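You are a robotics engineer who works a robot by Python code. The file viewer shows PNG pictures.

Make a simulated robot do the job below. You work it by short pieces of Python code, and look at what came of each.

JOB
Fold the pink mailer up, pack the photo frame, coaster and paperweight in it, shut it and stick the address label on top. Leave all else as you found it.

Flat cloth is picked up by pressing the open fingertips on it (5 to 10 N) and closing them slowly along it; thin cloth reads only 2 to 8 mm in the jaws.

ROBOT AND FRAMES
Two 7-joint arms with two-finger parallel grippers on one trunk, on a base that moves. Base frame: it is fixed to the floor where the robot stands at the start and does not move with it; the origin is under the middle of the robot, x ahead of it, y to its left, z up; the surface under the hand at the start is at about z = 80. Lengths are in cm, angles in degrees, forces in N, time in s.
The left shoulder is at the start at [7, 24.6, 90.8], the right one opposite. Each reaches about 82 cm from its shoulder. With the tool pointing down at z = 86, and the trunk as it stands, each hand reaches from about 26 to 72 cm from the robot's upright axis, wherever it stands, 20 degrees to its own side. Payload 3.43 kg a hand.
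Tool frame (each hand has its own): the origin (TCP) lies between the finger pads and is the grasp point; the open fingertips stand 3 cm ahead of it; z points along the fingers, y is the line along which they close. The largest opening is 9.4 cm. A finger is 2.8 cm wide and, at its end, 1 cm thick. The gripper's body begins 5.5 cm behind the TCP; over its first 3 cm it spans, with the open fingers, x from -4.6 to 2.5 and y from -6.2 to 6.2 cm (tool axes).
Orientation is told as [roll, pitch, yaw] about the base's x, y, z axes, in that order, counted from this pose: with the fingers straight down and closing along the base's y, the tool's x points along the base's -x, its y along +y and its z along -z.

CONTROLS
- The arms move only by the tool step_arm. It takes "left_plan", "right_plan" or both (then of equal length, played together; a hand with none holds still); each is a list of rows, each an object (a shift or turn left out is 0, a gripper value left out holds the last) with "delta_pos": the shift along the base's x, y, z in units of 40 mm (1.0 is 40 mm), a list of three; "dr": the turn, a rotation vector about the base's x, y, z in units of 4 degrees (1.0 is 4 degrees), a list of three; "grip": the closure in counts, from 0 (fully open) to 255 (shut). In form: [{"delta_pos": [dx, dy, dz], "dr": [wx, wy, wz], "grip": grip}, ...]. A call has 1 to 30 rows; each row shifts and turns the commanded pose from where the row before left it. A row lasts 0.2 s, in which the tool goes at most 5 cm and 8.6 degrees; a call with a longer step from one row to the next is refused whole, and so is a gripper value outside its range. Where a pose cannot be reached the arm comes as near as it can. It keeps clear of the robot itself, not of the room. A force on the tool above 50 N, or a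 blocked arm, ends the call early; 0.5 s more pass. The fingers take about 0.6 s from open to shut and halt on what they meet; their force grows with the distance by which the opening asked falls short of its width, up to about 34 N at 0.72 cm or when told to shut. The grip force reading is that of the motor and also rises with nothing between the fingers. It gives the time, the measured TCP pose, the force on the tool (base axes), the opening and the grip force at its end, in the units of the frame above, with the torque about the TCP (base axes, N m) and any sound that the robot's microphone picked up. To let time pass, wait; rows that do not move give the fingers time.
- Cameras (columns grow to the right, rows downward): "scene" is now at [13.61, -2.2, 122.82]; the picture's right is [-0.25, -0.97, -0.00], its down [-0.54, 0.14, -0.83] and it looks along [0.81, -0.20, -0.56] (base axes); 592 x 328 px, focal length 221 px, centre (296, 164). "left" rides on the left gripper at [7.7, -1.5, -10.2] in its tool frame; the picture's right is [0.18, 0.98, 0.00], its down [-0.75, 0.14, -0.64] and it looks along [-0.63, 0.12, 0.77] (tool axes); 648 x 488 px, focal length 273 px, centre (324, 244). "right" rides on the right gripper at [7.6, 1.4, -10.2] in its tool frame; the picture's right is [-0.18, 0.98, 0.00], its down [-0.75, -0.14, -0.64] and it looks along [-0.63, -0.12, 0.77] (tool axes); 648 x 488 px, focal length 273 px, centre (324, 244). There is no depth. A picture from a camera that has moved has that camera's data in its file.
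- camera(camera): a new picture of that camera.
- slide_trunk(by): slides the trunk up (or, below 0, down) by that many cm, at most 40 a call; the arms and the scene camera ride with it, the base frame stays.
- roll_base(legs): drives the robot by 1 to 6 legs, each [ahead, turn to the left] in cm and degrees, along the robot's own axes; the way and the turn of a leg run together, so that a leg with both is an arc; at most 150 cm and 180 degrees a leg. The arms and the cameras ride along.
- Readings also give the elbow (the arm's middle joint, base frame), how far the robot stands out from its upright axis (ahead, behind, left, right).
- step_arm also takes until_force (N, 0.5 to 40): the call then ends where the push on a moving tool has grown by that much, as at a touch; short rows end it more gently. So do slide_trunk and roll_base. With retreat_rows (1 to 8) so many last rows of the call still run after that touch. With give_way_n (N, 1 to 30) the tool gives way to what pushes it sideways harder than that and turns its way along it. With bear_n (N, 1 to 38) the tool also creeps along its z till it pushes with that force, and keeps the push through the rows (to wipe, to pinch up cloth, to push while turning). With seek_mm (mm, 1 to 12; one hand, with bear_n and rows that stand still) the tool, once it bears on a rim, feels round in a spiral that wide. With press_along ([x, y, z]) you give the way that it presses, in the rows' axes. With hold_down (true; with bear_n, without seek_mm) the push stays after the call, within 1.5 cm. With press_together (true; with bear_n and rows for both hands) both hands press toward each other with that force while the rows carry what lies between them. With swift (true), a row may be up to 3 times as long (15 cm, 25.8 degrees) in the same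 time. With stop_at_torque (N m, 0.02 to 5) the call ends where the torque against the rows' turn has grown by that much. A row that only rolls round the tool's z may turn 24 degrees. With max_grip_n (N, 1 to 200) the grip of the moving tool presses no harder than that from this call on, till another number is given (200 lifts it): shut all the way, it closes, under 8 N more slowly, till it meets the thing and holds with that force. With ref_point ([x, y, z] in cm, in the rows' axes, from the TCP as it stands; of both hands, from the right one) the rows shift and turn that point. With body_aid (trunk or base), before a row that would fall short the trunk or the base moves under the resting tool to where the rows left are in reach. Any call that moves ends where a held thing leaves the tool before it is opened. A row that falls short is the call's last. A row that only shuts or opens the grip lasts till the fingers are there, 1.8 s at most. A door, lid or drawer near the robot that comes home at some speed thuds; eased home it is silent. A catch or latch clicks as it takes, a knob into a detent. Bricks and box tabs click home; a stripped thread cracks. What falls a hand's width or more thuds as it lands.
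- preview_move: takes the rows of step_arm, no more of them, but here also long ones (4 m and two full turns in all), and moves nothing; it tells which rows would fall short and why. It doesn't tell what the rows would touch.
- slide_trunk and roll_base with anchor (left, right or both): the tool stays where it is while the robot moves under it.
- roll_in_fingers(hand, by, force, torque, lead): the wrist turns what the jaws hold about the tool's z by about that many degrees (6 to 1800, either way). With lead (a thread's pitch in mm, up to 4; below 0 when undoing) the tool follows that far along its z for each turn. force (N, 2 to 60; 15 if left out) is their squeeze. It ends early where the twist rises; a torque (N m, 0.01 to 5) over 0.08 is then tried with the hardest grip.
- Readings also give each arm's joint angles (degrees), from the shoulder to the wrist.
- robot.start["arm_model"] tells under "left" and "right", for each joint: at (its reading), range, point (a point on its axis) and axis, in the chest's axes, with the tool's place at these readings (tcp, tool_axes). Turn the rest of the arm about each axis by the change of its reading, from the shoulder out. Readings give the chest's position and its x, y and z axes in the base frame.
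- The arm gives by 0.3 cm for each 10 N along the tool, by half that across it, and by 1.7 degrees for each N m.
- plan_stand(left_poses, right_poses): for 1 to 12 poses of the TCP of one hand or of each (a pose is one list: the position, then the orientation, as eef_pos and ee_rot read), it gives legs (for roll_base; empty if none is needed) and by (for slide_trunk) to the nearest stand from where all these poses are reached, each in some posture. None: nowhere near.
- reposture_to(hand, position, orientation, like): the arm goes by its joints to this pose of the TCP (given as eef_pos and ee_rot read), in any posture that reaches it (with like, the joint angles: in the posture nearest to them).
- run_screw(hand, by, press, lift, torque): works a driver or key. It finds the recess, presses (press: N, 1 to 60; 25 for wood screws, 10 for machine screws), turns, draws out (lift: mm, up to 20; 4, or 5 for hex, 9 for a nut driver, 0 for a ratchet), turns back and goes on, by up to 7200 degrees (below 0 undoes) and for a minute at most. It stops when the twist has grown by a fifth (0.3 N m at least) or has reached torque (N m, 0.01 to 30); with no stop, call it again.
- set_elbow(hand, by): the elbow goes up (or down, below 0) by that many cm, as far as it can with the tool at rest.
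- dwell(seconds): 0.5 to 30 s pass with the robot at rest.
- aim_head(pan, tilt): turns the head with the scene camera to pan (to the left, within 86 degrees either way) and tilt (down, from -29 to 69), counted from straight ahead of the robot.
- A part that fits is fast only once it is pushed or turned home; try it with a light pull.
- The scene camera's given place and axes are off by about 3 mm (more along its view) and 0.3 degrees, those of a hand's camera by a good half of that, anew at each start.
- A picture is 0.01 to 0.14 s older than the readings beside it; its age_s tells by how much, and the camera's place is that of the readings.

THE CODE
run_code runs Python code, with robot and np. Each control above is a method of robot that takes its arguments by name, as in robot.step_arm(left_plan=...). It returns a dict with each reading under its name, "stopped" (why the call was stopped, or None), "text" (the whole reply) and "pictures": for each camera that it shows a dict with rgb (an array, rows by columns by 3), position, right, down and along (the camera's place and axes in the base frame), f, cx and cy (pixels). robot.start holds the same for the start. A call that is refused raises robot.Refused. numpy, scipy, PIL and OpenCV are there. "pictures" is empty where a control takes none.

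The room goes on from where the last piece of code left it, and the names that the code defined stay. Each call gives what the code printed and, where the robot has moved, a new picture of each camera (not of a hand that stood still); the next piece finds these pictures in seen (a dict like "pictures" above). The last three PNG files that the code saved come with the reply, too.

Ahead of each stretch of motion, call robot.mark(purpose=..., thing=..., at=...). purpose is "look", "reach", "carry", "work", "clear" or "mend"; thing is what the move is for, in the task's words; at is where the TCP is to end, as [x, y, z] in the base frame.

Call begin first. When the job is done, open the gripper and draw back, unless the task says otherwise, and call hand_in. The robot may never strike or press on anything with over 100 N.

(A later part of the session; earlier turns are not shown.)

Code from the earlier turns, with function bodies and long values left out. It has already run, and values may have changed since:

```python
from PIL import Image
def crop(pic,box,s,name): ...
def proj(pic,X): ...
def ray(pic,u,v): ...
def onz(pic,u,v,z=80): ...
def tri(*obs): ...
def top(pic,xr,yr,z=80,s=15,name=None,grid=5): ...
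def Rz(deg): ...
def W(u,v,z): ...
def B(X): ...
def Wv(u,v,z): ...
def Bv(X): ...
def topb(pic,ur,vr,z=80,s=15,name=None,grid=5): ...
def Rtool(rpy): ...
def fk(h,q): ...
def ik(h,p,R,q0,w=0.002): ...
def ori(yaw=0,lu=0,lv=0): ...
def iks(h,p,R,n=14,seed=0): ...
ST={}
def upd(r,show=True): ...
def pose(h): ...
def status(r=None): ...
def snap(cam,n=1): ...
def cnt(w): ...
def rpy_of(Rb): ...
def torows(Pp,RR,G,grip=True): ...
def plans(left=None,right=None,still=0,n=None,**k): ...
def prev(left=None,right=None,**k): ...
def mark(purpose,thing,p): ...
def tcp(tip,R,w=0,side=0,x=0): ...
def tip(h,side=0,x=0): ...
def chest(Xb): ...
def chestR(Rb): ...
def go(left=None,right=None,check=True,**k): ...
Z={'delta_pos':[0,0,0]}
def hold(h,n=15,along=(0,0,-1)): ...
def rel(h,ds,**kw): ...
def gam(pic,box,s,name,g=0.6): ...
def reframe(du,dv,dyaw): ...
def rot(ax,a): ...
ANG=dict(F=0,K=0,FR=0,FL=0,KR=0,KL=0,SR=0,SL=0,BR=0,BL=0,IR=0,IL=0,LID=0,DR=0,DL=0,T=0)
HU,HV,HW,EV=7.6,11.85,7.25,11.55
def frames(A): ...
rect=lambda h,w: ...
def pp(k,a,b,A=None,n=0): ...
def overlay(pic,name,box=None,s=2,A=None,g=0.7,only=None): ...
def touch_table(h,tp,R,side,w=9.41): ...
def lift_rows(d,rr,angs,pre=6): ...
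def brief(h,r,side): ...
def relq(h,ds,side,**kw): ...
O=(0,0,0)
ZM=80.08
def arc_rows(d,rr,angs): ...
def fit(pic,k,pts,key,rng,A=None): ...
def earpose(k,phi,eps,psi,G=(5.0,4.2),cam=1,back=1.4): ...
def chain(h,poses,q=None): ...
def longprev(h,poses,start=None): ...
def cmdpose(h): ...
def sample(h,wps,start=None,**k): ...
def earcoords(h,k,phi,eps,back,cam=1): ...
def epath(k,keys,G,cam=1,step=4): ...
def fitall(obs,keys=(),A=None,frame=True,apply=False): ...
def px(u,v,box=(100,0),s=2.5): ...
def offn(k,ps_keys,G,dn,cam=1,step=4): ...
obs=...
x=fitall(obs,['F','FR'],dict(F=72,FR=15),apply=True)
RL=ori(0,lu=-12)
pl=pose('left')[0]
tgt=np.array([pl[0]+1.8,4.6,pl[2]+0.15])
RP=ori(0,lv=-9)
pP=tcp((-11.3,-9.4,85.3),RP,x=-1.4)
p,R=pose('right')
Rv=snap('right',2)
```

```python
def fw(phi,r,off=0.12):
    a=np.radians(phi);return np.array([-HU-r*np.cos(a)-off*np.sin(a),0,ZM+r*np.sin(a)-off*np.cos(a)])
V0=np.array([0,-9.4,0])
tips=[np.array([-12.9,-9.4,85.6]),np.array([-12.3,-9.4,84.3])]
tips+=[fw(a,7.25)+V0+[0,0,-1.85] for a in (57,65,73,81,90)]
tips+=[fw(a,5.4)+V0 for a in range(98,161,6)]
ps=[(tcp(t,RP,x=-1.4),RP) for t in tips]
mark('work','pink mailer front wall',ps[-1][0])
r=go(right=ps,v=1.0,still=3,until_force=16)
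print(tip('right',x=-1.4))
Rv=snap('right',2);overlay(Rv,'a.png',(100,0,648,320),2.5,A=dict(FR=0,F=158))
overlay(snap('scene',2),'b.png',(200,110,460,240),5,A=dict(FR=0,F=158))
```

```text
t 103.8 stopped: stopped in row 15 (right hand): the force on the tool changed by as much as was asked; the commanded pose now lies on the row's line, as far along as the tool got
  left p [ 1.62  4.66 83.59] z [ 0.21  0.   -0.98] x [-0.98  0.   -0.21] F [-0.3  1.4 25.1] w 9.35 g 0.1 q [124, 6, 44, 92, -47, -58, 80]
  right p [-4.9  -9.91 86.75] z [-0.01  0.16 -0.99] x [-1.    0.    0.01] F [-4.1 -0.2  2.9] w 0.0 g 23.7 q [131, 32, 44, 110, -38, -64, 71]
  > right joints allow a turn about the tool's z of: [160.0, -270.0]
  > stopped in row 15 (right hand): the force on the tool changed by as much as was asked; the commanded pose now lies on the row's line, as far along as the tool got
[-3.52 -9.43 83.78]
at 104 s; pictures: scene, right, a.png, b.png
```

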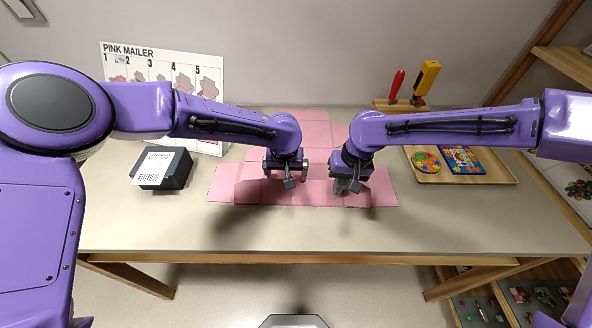

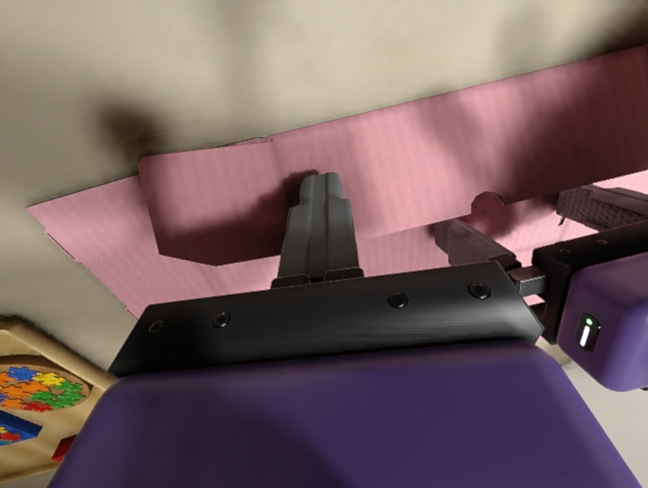

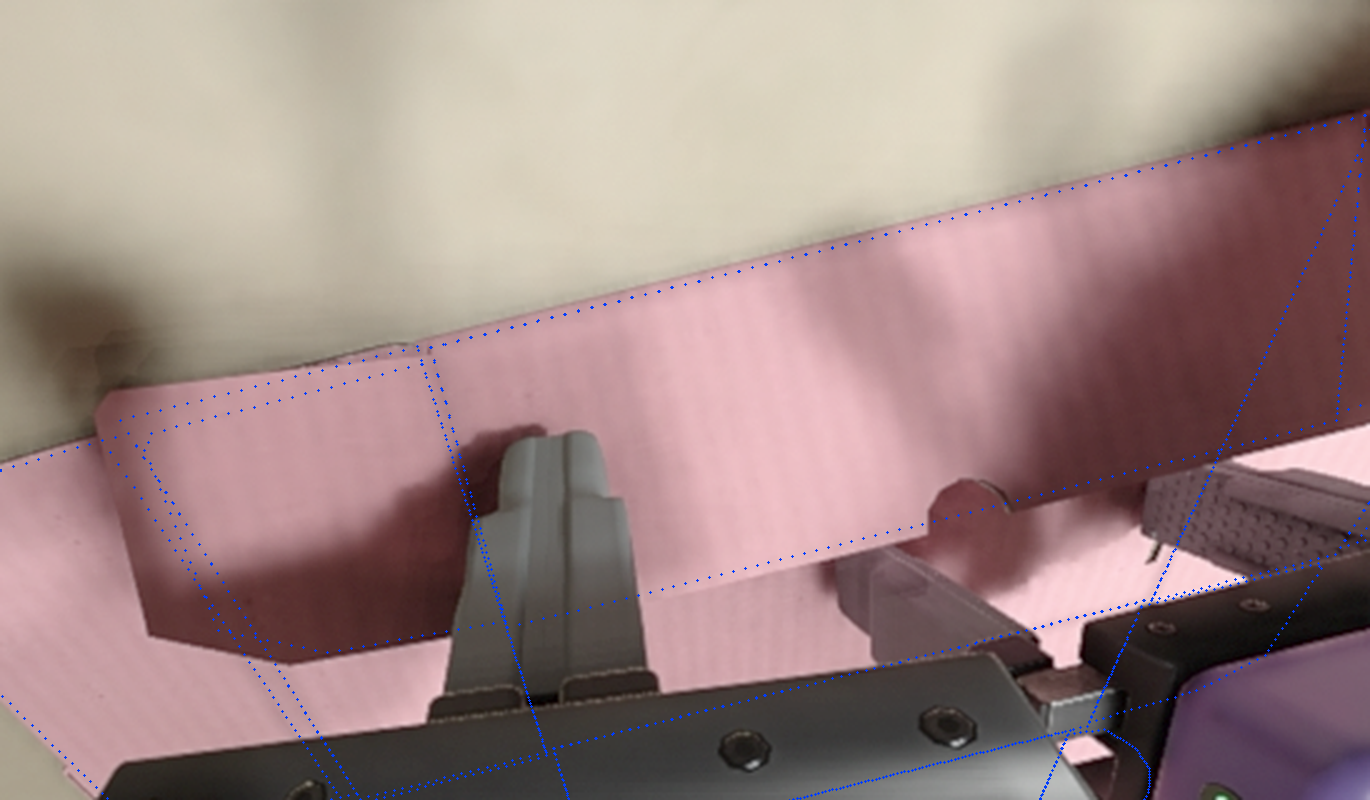

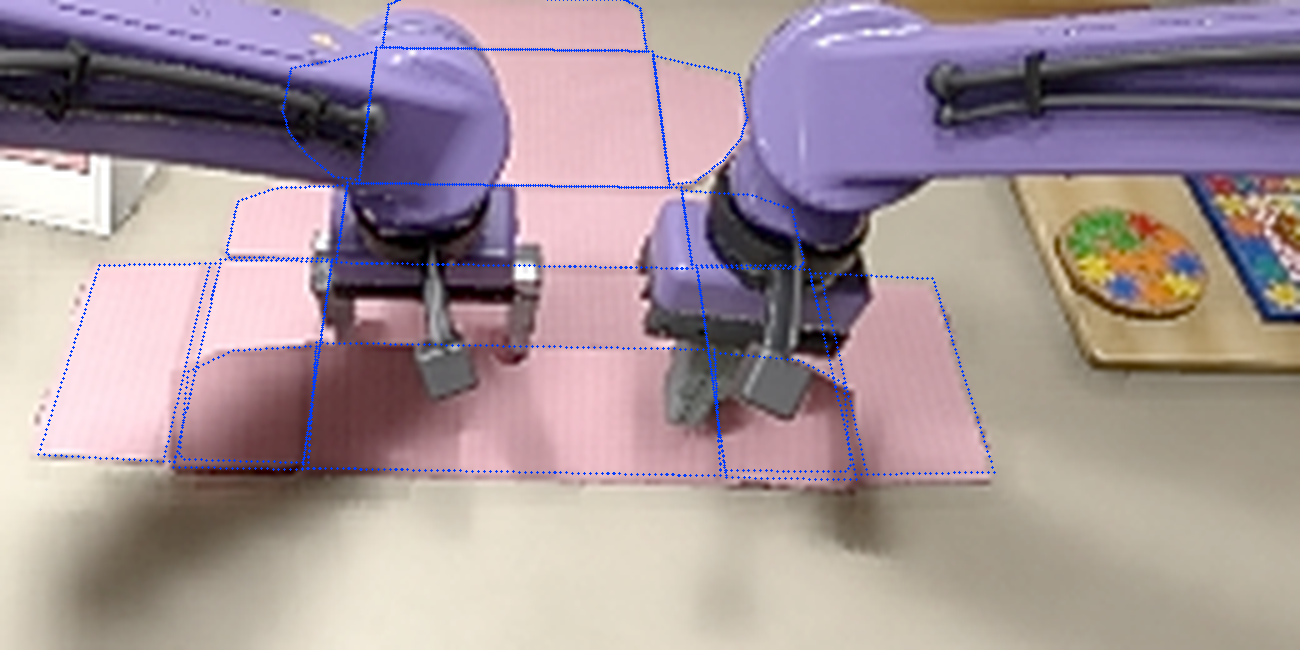

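```python
obs=[(Rv,'F',0,-11.55,*px(430,345)),(Rv,'FR',7.3,5.4,*px(148,634)),(Rv,'FR',4.8,6.7,*px(291,664)),(Rv,'FR',7.3,0.7,*px(96,408)),(Rv,'F',7.25,-1.05,*px(927,535)),(Rv,'F',7.25,1.05,*px(1012,512)),(Rv,'IR',7.15,-7.05,27,207)]
x=fitall(obs,['F','FR'],dict(F=140,FR=-5))
n=np.array([np.sin(np.radians(142)),0,np.cos(np.radians(142))])
for i in range(2): r=relq('right',[n*0.1]*2+[O]*3,0,until_force=8)
```

```text
du,dv,dyaw [-0.05  0.04 -0.46] {'F': np.float64(142.4), 'FR': np.float64(-17.6)} res [ 1.1 -1.6  0.1  1.  -0.2  1.1 -2.   2.1  0.9 -0.2  0.6  0.8  0.3 -1.9]
t 104.9 tip [-4.65 -9.53 83.61] Fmean [-6.57 -0.4   4.78] F [-5.81 -0.57  3.9 ] 
t 106.1 tip [-4.77 -9.58 83.57] Fmean [-7.23 -0.8   6.08] F [-5.68 -0.23  5.3 ]
at 106 s; pictures: scene
```

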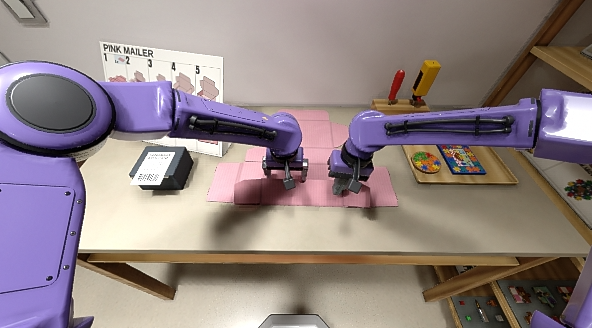

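```python
r=relq('right',[-n*0.15],0)
r=upd(robot.dwell(seconds=6),False);print(Bv(r['right_mean force']) if 'right_mean force' in r else r['text'])
tips=[fw(a,5.45)+V0 for a in range(136,89,-9)]+[np.array([-10.0,-10.5,85.6]),np.array([-12.3,-13.0,85.3])]
ps=[(tcp(t,RP,x=-1.4),RP) for t in tips]
mark('clear','pink mailer front wall',ps[-1][0])
r=go(right=ps,v=1.6,still=2)
Rv=snap('right',2);overlay(Rv,'a.png',(100,0,648,320),2.5,A=dict(FR=0,F=72))
overlay(snap('scene',2),'b.png',(200,110,460,240),5,A=dict(FR=0,F=72))
```

```text
t 106.5 tip [-4.76 -9.58 83.56] Fmean None F [-6.62 -1.56  5.6 ] 
[-5.62 -2.66  4.94]
t 114.6 stopped: None
  left p [ 1.64  4.65 83.59] z [ 0.21 -0.   -0.98] x [-0.98  0.   -0.21] F [-2.4  0.7 25.6] w 9.35 g 0.1 q [124, 6, 44, 92, -47, -58, 80]
  right p [-13.58 -13.46  88.29] z [ 0.    0.16 -0.99] x [-1.   -0.01 -0.01] F [-0.9 -0.4  0.1] w 0.0 g 23.6 q [146, 45, 37, 132, -43, -63, 78]
  > left_mean force: [-1.35, 2.26, 26.16]
  > right_mean force: [-0.96, -0.47, 0.01]
  > right joints allow a turn about the tool's z of: [180.0, -270.0]
at 115 s; pictures: scene, right, a.png, b.png
```

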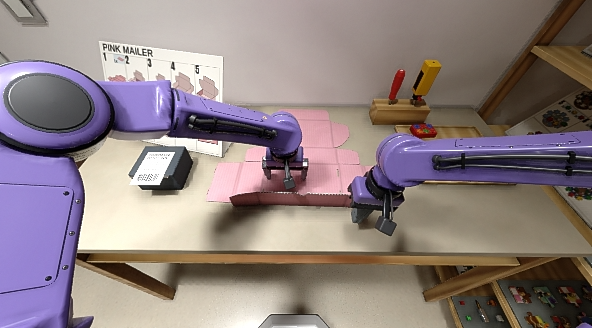

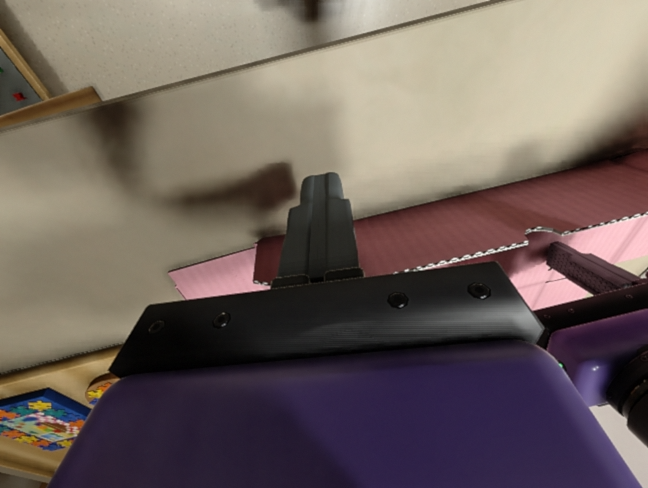

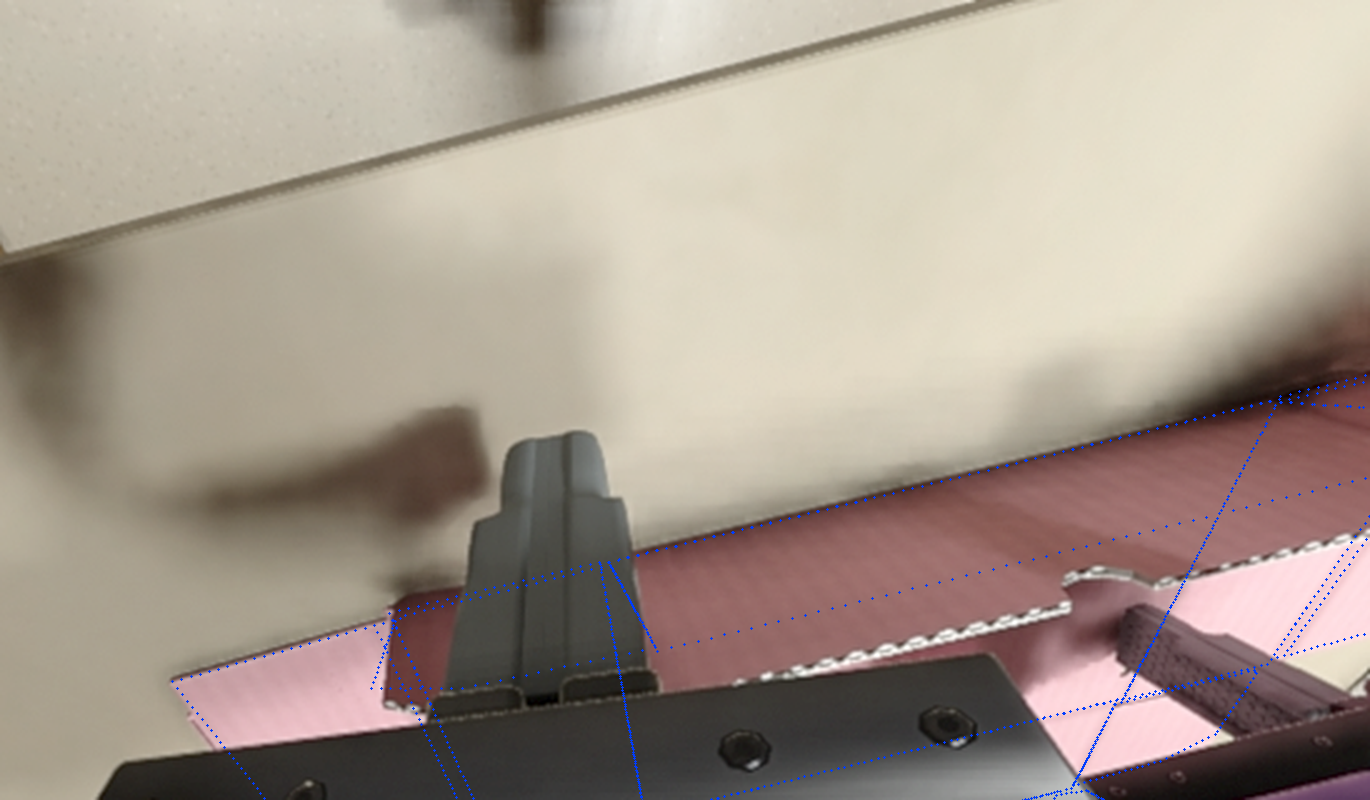

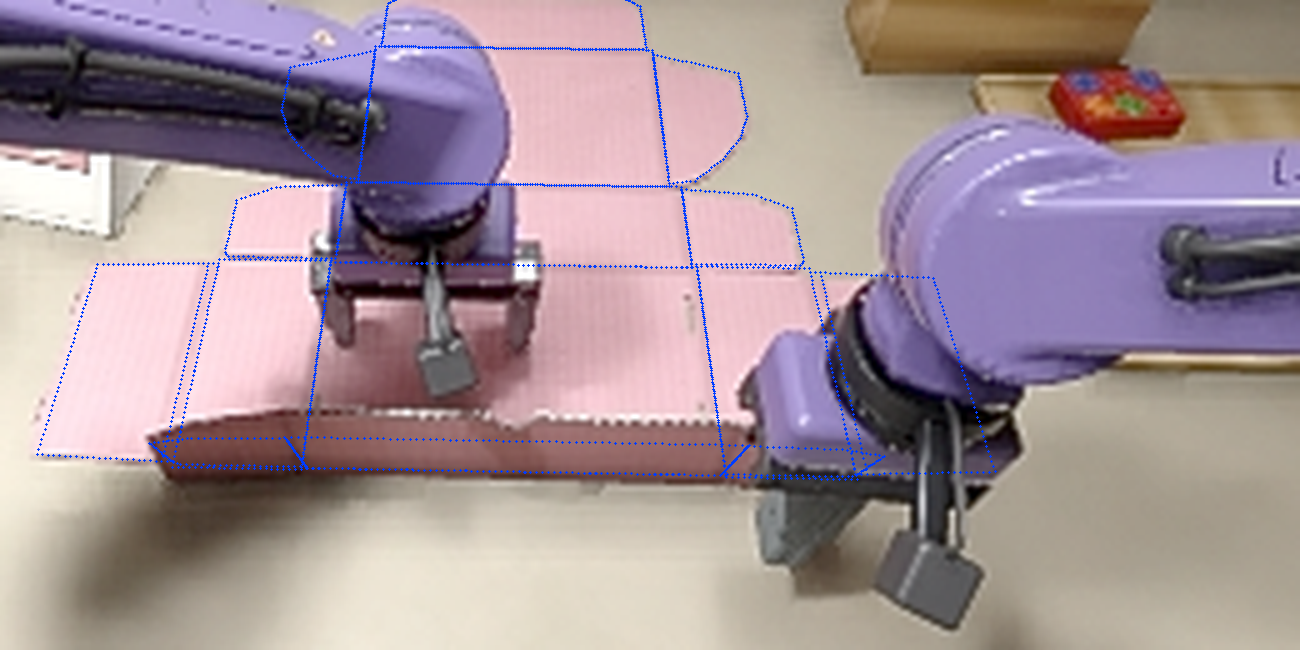

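```python
obs=[(Rv,'F',7.25,-1.05,*px(1068,607)),(Rv,'F',7.25,1.05,*px(1155,584)),(Rv,'FR',7.3,5.4,*px(386,704)),(Rv,'FR',7.3,0.7,*px(389,610)),(Rv,'IR',7.15,-7.05,*px(171,680)),(Rv,'F',0,11.55,*px(1278,398))]
x=fitall(obs,['F','FR'],dict(F=85,FR=-5),frame=False)
r=upd(robot.dwell(seconds=5),False)
Rw=snap('right',2)
a=overlay(Rv,'a.png',(400,180,648,300),5,A=dict(FR=x[4],F=x[3]),only=['F']);b=overlay(Rw,'a.png',(400,180,648,300),5,A=dict(FR=x[4],F=x[3]),only=['F'])
im=Image.new('RGB',(a.width,a.height*2));im.paste(a,(0,0));im.paste(b,(0,a.height));im.save('a.png')
```

```text
du,dv,dyaw [0. 0. 0.] {'F': np.float64(85.0), 'FR': np.float64(-5.2)} res [ 2.3 -0.3 -0.1  1.  -2.6  1.   0.7 -0.4  0.7  0.7 -2.9  1.4]
at 120 s; pictures: scene, a.png
```

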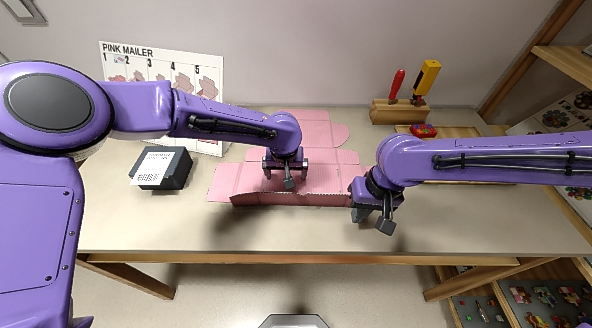

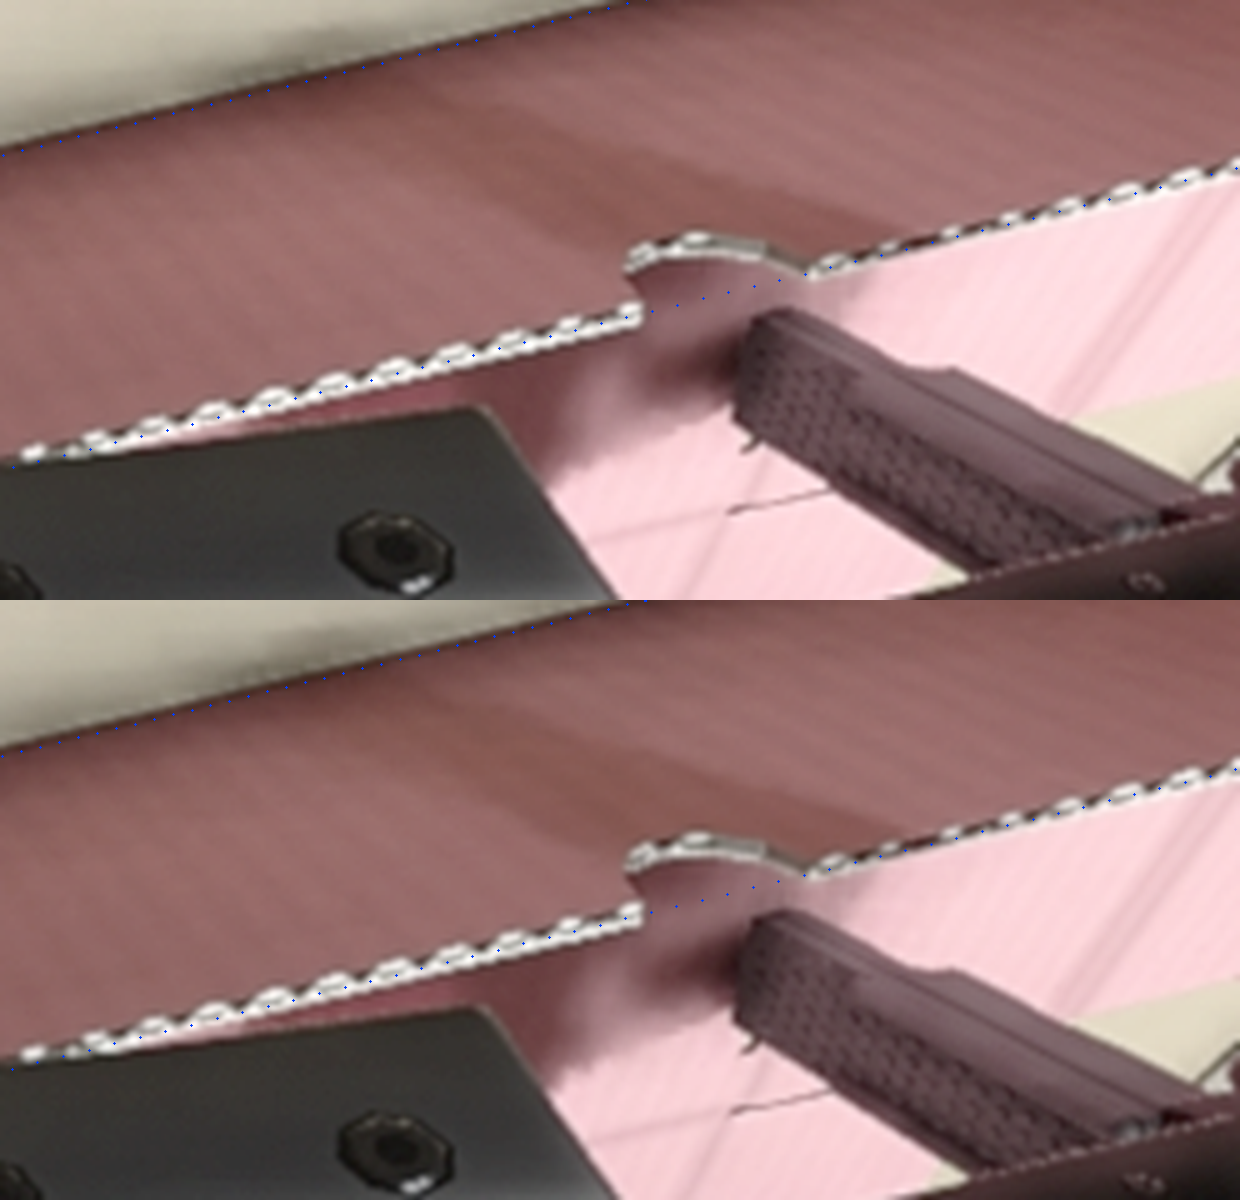

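```python
ANG.update(F=85,FR=-5)
def earsweep(k,eps,r,zt=81.5,yaw=0,extra=4,out=0.0):
    """shut fingertips pushing ear k from outside; works for all four ears"""
    su=-1 if k[0]=='F' else 1; sv=-1 if k[1]=='R' else 1
    a=np.radians(eps)
    e=np.array([-su*np.sin(a),sv*np.cos(a),0]);n=np.array([-su*np.cos(a),-sv*np.sin(a),0])
    c=np.array([su*(HU+0.1),sv*EV,zt])+r*e-(0.1+out)*n
    corner=np.array([1.4*(-su if eps<=90 else su),-sv*1.0,0])
    R=ori(yaw,lu=-9*n[0],lv=-9*n[1]+sv*extra)
    return tcp(c-corner,R),R
path=[earsweep('FR',e,5.0+1.4*max(e,0)/90) for e in range(-10,91,10)]+[earsweep('FR',e,3.6+0.8*(e-90)/50) for e in range(100,141,10)]
p,R=path[0]
mark('work','pink mailer ear',path[-1][0])
r=go(right=[(p+[-1.3,0.6,1.2],R)]+path,v=1.5,w=6,still=2)
Rv=snap('right',2);overlay(Rv,'a.png',(100,0,648,320),2.5,A=dict(FR=140,F=82))
overlay(snap('scene',2),'b.png',(200,110,460,240),5,A=dict(FR=140,F=82))
```

```text
t 123.2 stopped: None
  left p [ 1.64  4.65 83.59] z [ 0.21 -0.   -0.98] x [-0.98  0.   -0.21] F [-2.5  0.4 25.4] w 9.35 g 0.2 q [124, 6, 44, 92, -47, -58, 80]
  right p [-3.02 -9.66 84.37] z [-0.12  0.17 -0.98] x [-0.99 -0.01  0.12] F [ 0.8 -0.7  0.8] w 0.0 g 23.3 q [124, 29, 45, 101, -30, -68, 66]
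  > left_mean force: [-1.87, 0.53, 24.84]
  > right_mean force: [0.11, -1.03, 0.21]
  > right joints allow a turn about the tool's z of: [160.0, -300.0]
at 123 s; pictures: scene, right, a.png, b.png
```

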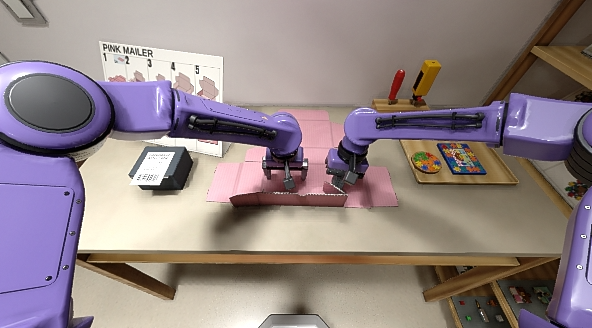

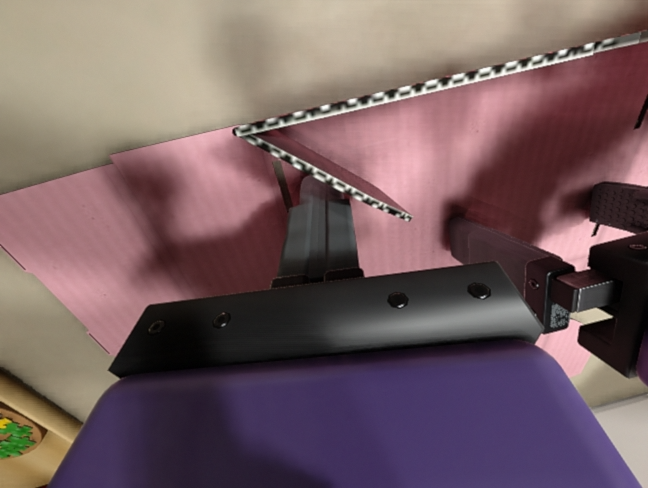

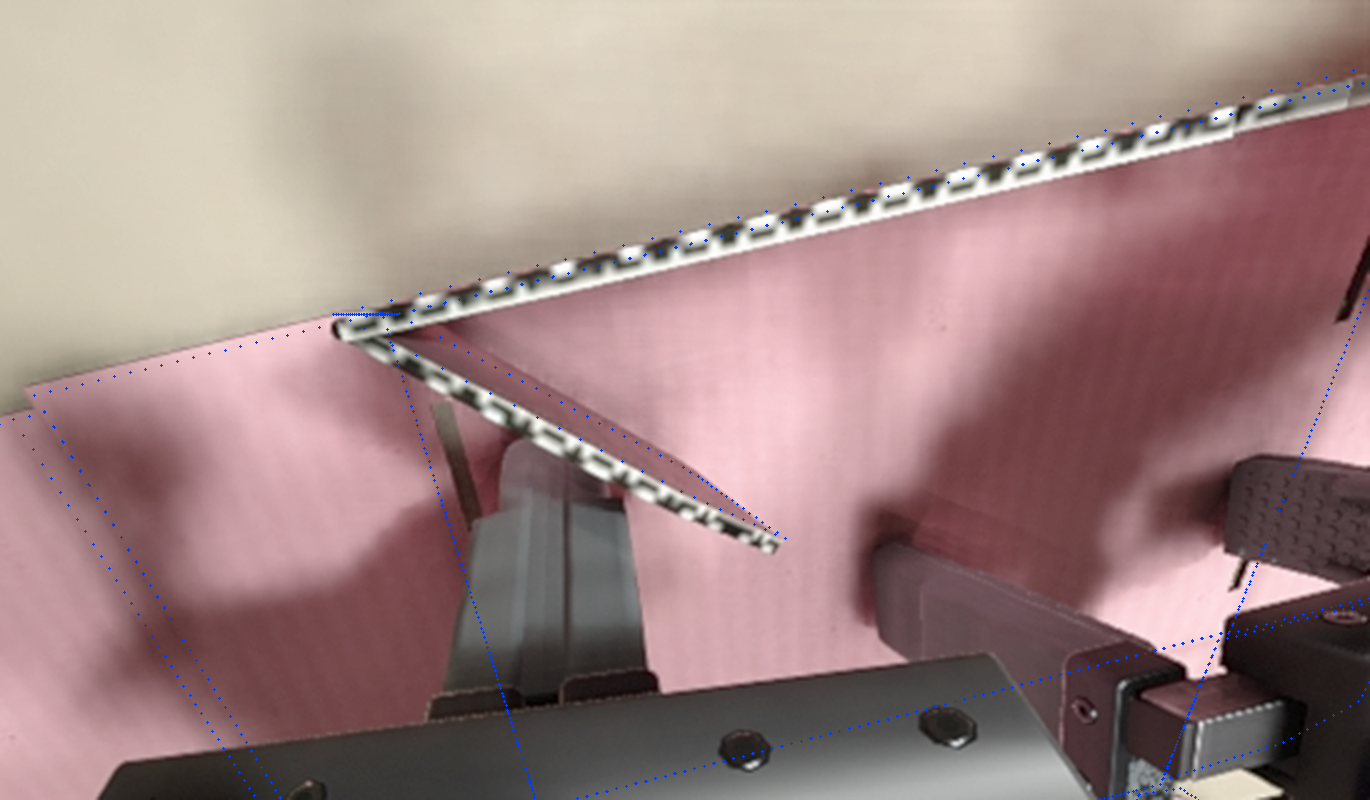

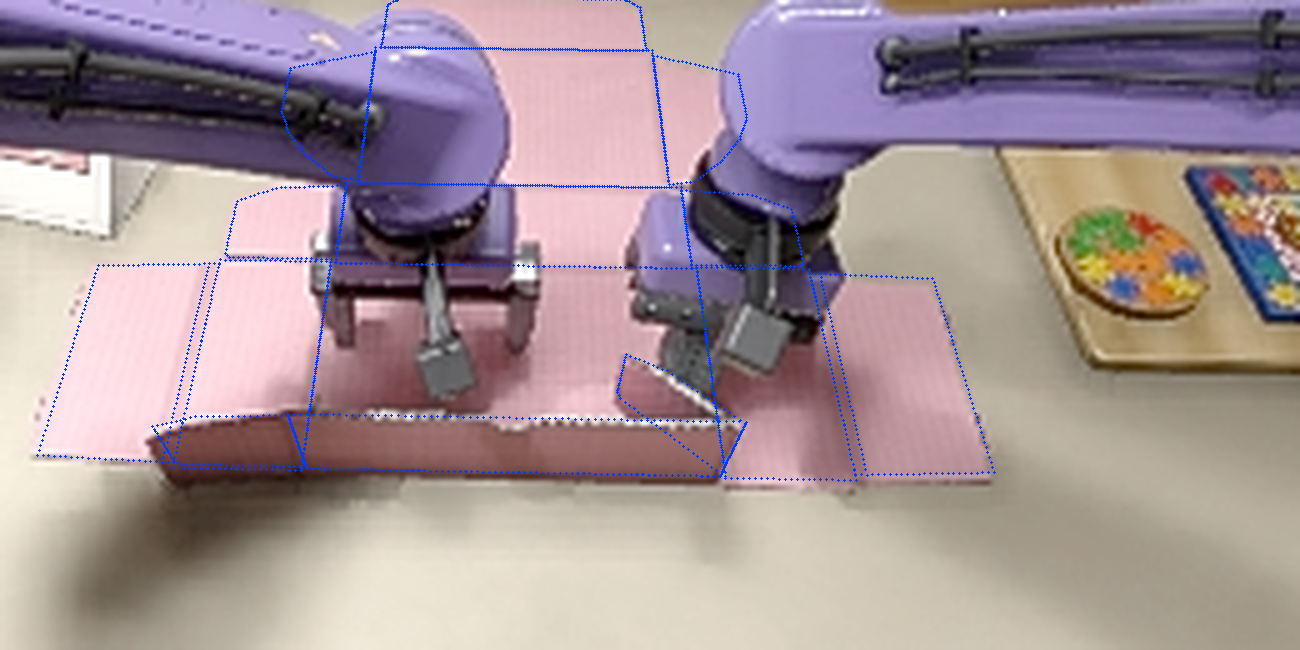

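```python
r=upd(robot.dwell(seconds=8),False)
p,R=pose('right')
RE=ori(0,lv=-1.8)
pE=tcp((10.7,-19.4,80.9),RE,9.41,-1)
mark('reach','pink mailer back ear',pE)
r=go(right=[(p+[2.0,-2.2,0.2],ori(0,lu=3,lv=-7)),(p+[5.2,-4.2,0.4],ori(0,lv=-4),0),(pE+[-2,0,0.6],RE,7),(pE,RE,9.41)],v=2.2,w=6,smooth=.4,still=2)
Rv=snap('right',2);overlay(Rv,'a.png',(100,0,648,320),2.5,A=dict(FR=85,F=84))
overlay(snap('scene',2),'b.png',(200,110,460,240),5,A=dict(FR=85,F=84))
```

```text
t 133.4 stopped: None
  left p [ 1.64  4.65 83.59] z [ 0.21 -0.   -0.98] x [-0.98  0.   -0.21] F [-0.9 -0.6 25. ] w 9.35 g 0.1 q [124, 6, 44, 92, -47, -58, 80]
  right p [ 10.63 -14.6   84.12] z [-0.    0.03 -1.  ] x [-1.  0.  0.] F [0.4 0.5 0.9] w 9.41 g 0.0 q [113, 19, 45, 67, -29, -80, 55]
  > left_mean force: [-1.88, 0.76, 25.49]
  > right_mean force: [0.73, -0.41, 0.25]
  > right joints allow a turn about the tool's z of: [150.0, -250.0]
at 133 s; pictures: scene, right, a.png, b.png
```

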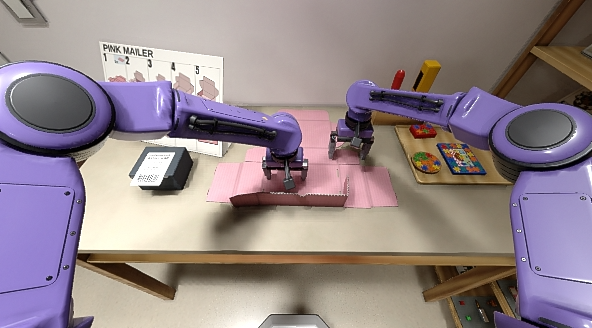

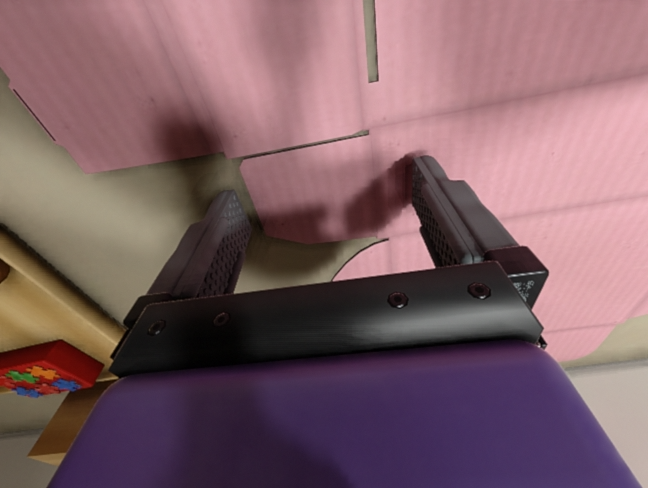

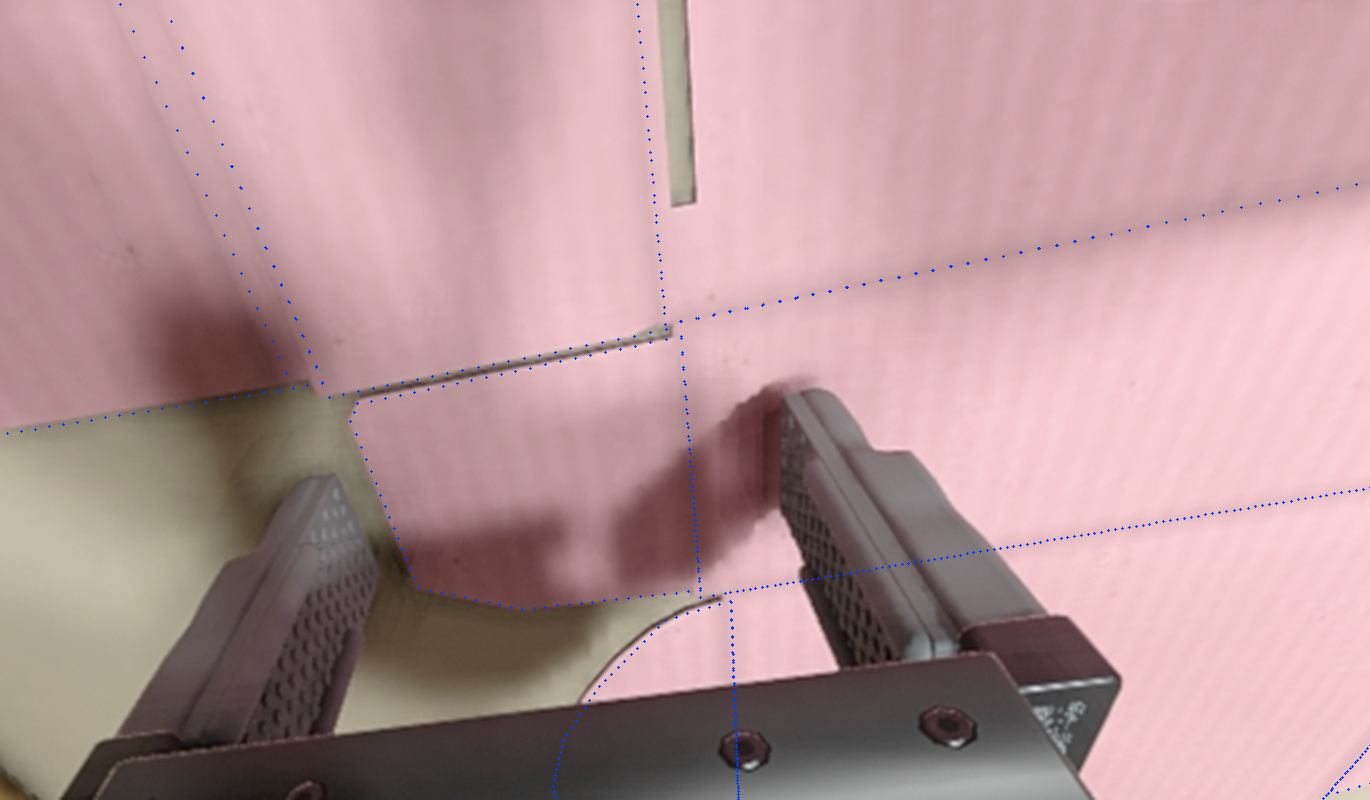

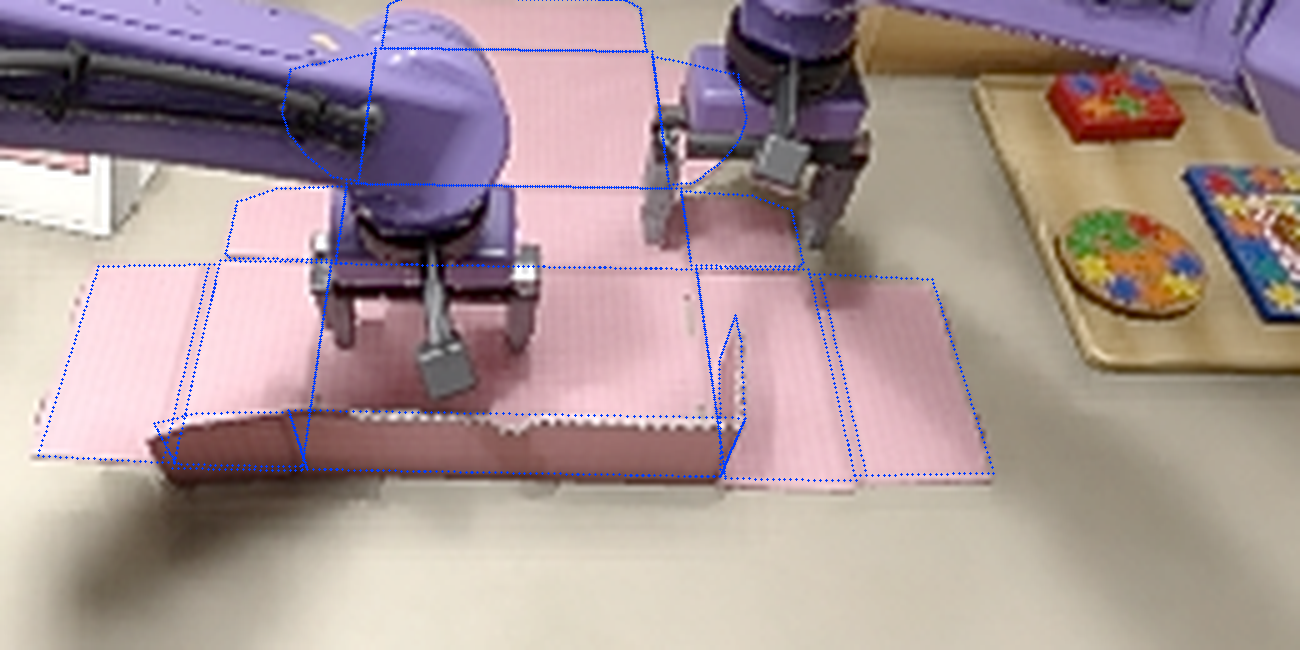

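```python
ANG.update(F=84,FR=85)
def catch_edge(h,R,side,edge,d,N=4.0,gap=0.5):
    """edge: point on the free edge (u,v); d: inward direction"""
    d=np.array(d,float);e=np.array([edge[0],edge[1],0.])
    touch_table(h,(e-gap*d)[:2],R,side)
    g=(e-np.r_[tip(h,side)[:2],0])@d
    dn=np.array([0,0,-0.12]);tot=g+0.22
    r=relq(h,[d*tot/5+dn]+[d*tot/5]*4+[O]*3,side)
    for i in range(4):
        F=Bv(r[h+'_mean force'])
        if -F@d-0.62*max(F[2],0)>N-1.0 and -F@d>N: break
        r=relq(h,[d*0.11,O,O,O],side)
    return r
mark('work','pink mailer back ear',tcp((10.7,-18.7,81),RE,9.41,-1))
r=catch_edge('right',RE,-1,(10.7,-18.85),(0,1,0),N=4.5)
r=relq('right',[(0,0,0.15),(0,0.01,0.2),(0,0.02,0.3),(0,0.05,0.4),O,O,O],-1)
gam(snap('right',2),(190,110,400,270),5,'a.png')
```

```text
table [ 10.81 -19.41  80.  ] True
t 137.4 tip [ 10.79 -18.94  79.89] Fmean [-0.14 -4.13  3.45] F [-0.96 -4.    3.  ] 
t 138.3 tip [ 10.8  -18.94  79.89] Fmean [-0.08 -6.11  3.66] F [-0.   -6.96  4.1 ] 
t 139.8 tip [ 10.66 -18.81  80.87] Fmean [ 0.2  -5.86  0.61] F [-0.56 -6.27 -0.8 ]
at 140 s; pictures: scene, right, a.png
```

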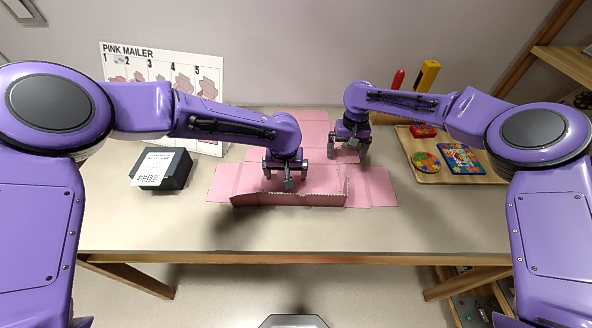

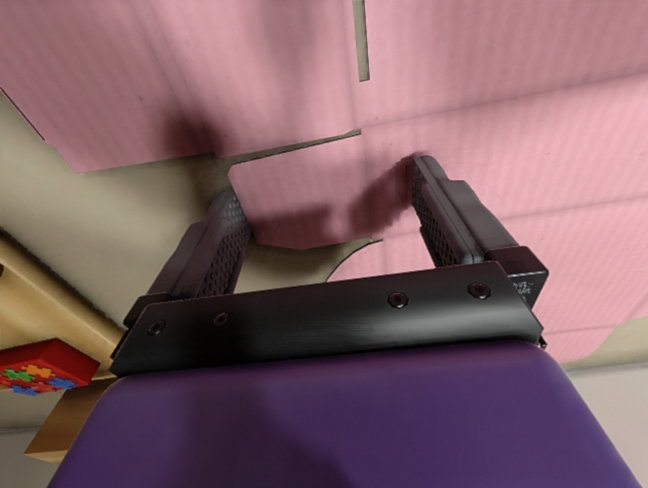

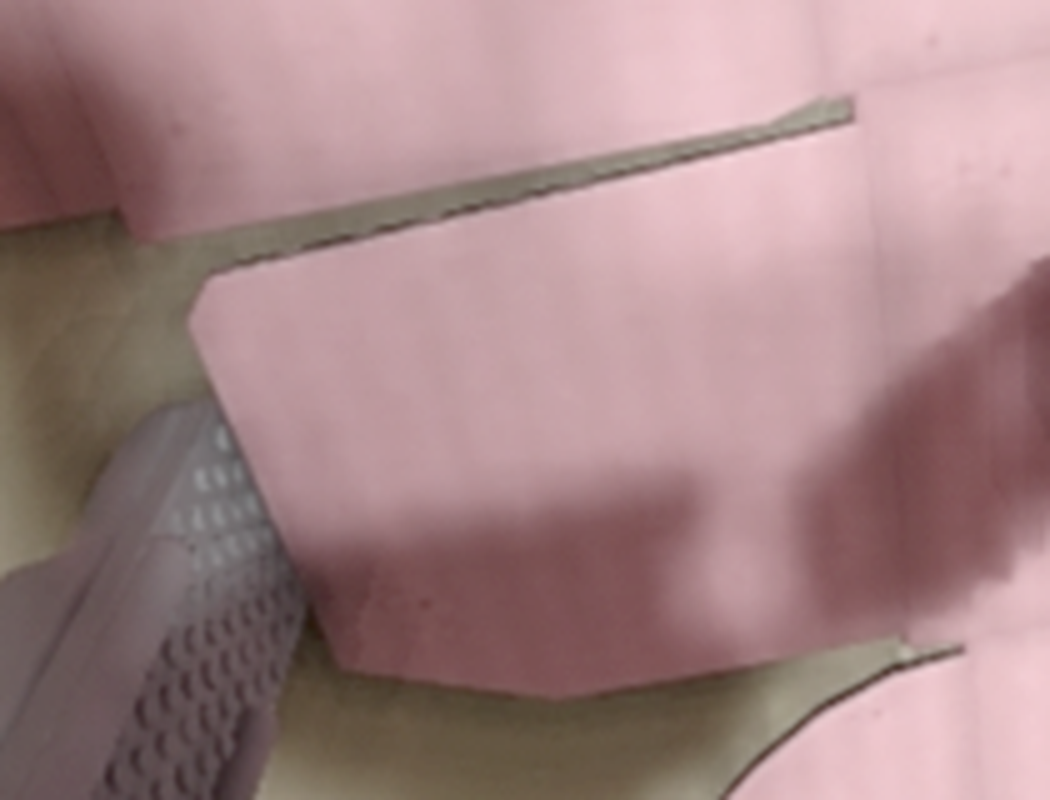

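```python
ds=arc_rows((0,1,0),7.2,[7.8,13,20,28,36,44,52,59])+[np.array([0,0.8,0.1]),np.array([0,0.9,-0.4]),np.array([0,0.9,-0.6])]
mark('work','pink mailer back ear',tcp((10.7,-7.8,83.4),ori(0,lv=-20),5,-1))
r=relq('right',ds,-1)
ps=[]
for a in (95,105,115,125,133,140):
    t=(a-85)/55;R=ori(0,lv=-1.8-18*t);w=9.41-4.4*t;A_=np.radians(a)
    ps.append((tcp((10.7,-11.6-5.15*np.cos(A_)-0.12*np.sin(A_),80.0+5.15*np.sin(A_)-0.12*np.cos(A_)),R,w,-1),R,w))
r=go(right=ps,v=1.0,w=4,still=2)
print(tip('right',-1))
Rv=snap('right',2);overlay(Rv,'a.png',(100,0,648,320),2.5,A=dict(KR=140))
```

```text
t 142.2 tip [ 10.6  -12.48  85.26] Fmean None F [ 0.04  0.73 -0.8 ] 
t 143.8 stopped: None
  left p [ 1.65  4.65 83.59] z [ 0.21 -0.   -0.98] x [-0.98  0.   -0.21] F [-1.5 -0.1 25.1] w 9.35 g 0.2 q [124, 6, 44, 92, -47, -58, 80]
  right p [10.69 -6.35 87.  ] z [ 0.    0.34 -0.94] x [-1. -0. -0.] F [ 0.   0.  -0.4] w 5.01 g 0.0 q [110, 19, 53, 65, -20, -73, 50]
  > left_mean force: [-2.02, 1.68, 25.36]
  > right_mean force: [-0.13, -0.45, 0.08]
  > right joints allow a turn about the tool's z of: [150.0, -240.0]
[10.7  -7.69 83.33]
at 144 s; pictures: scene, right, a.png
```

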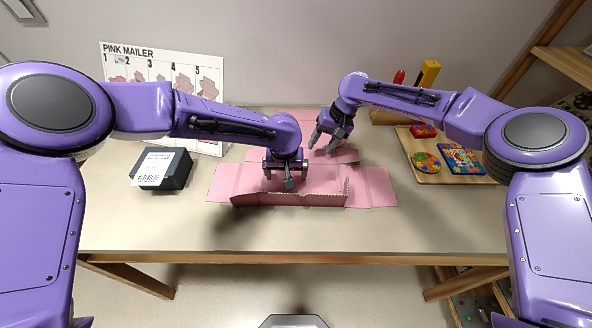

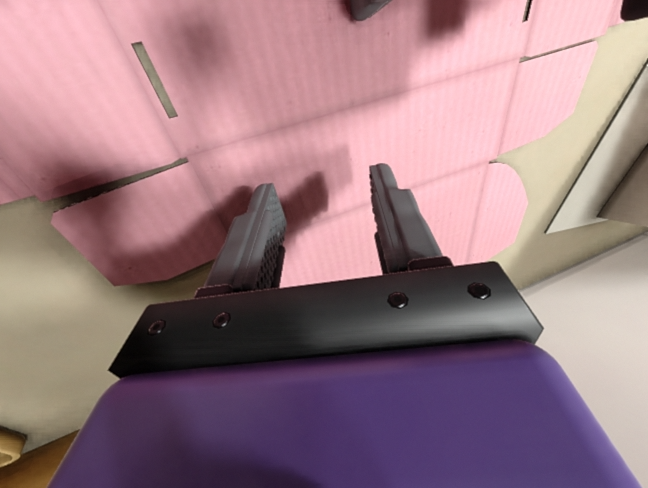

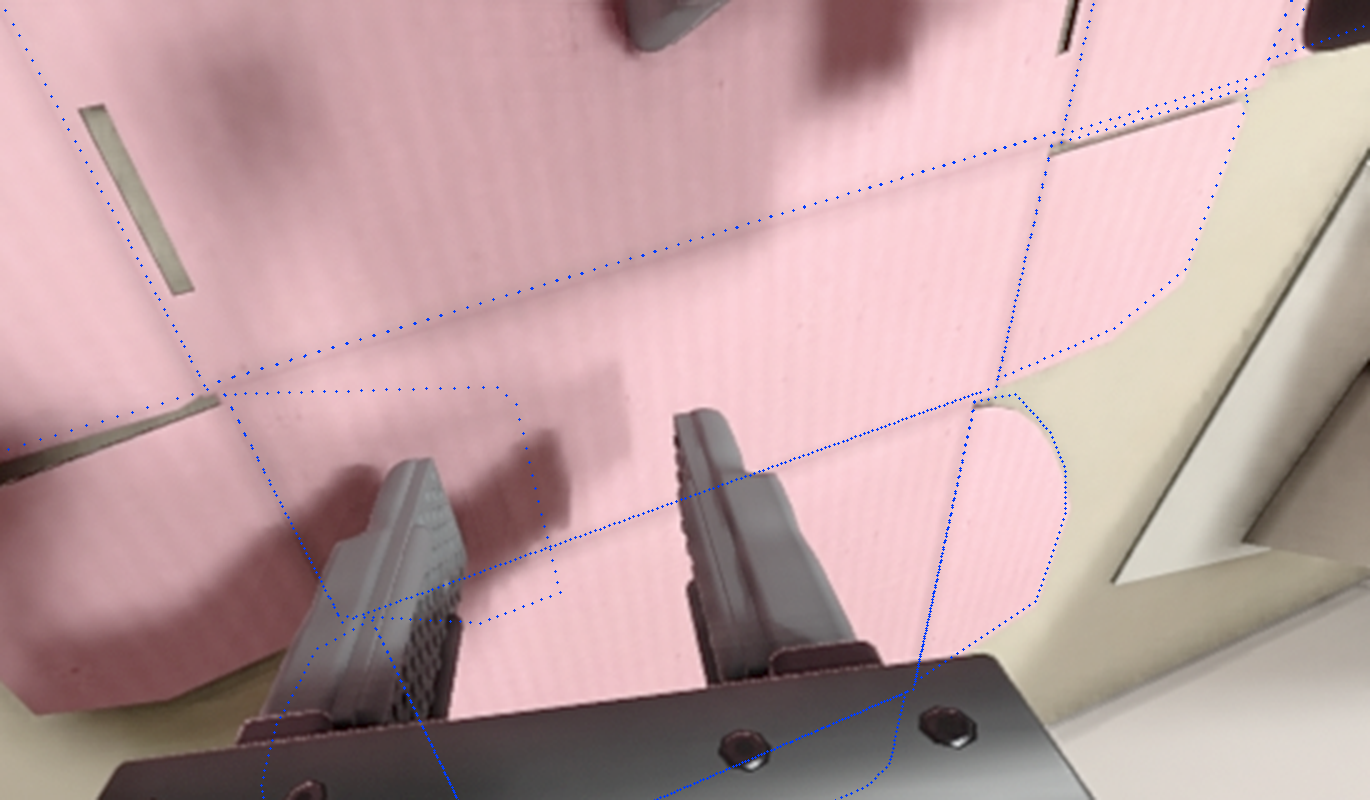

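```python
obs=[(Rv,'KR',7.3,5.4,114,285),(Rv,'KR',7.3,0.7,52,214),(Rv,'KR',4.8,6.7,*px(165,700)),(Rv,'base',5.55,-11.25,*px(183,292)),(Rv,'base',2.45,-11.25,*px(92,107)),(Rv,'base',5.55,11.25,*px(1064,53)),(Rv,'K',0,11.55,*px(1049,150))]
x=fitall(obs,['KR'],dict(KR=12))
mark('mend','pink mailer back ear',tcp((10.7,-19.3,80.3),RE,9.41,-1))
r=go(right=[(tcp((10.7,-14,83.6),ori(0,lv=-10),7.5,-1),ori(0,lv=-10),7.5),(tcp((10.7,-19.3,83.0),RE,9.41,-1),RE,9.41),(tcp((10.7,-19.4,80.3),RE,9.41,-1),RE)],v=2.2,w=6,still=2)
print(tip('right',-1))
Rv=snap('right',2);overlay(Rv,'a.png',(150,80,450,300),4,A=dict(KR=x[3]))
```

```text
du,dv,dyaw [ 0.23 -0.   -0.37] {'KR': np.float64(11.1)} res [-1.5 -3.3 -1.4  5.3 -0.5 -3.4  1.1 -0.7  1.6  0.9 -0.5  0.8  0.5 -1.7]
t 145.4 stopped: None
  left p [ 1.65  4.65 83.59] z [ 0.21 -0.   -0.98] x [-0.98  0.   -0.21] F [-1.5  0.7 24.5] w 9.35 g 0.0 q [124, 6, 44, 92, -46, -58, 80]
  right p [ 10.81 -14.76  83.61] z [ 0.    0.03 -1.  ] x [-1. -0. -0.] F [ 0.5 -0.1  0.5] w 9.39 g 0.1 q [112, 19, 45, 67, -29, -78, 54]
  > left_mean force: [-2.12, 1.66, 25.49]
  > right_mean force: [0.38, 0.13, -0.18]
  > right joints allow a turn about the tool's z of: [150.0, -250.0]
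[ 10.84 -19.36  80.46]
at 145 s; pictures: scene, right, a.png
```

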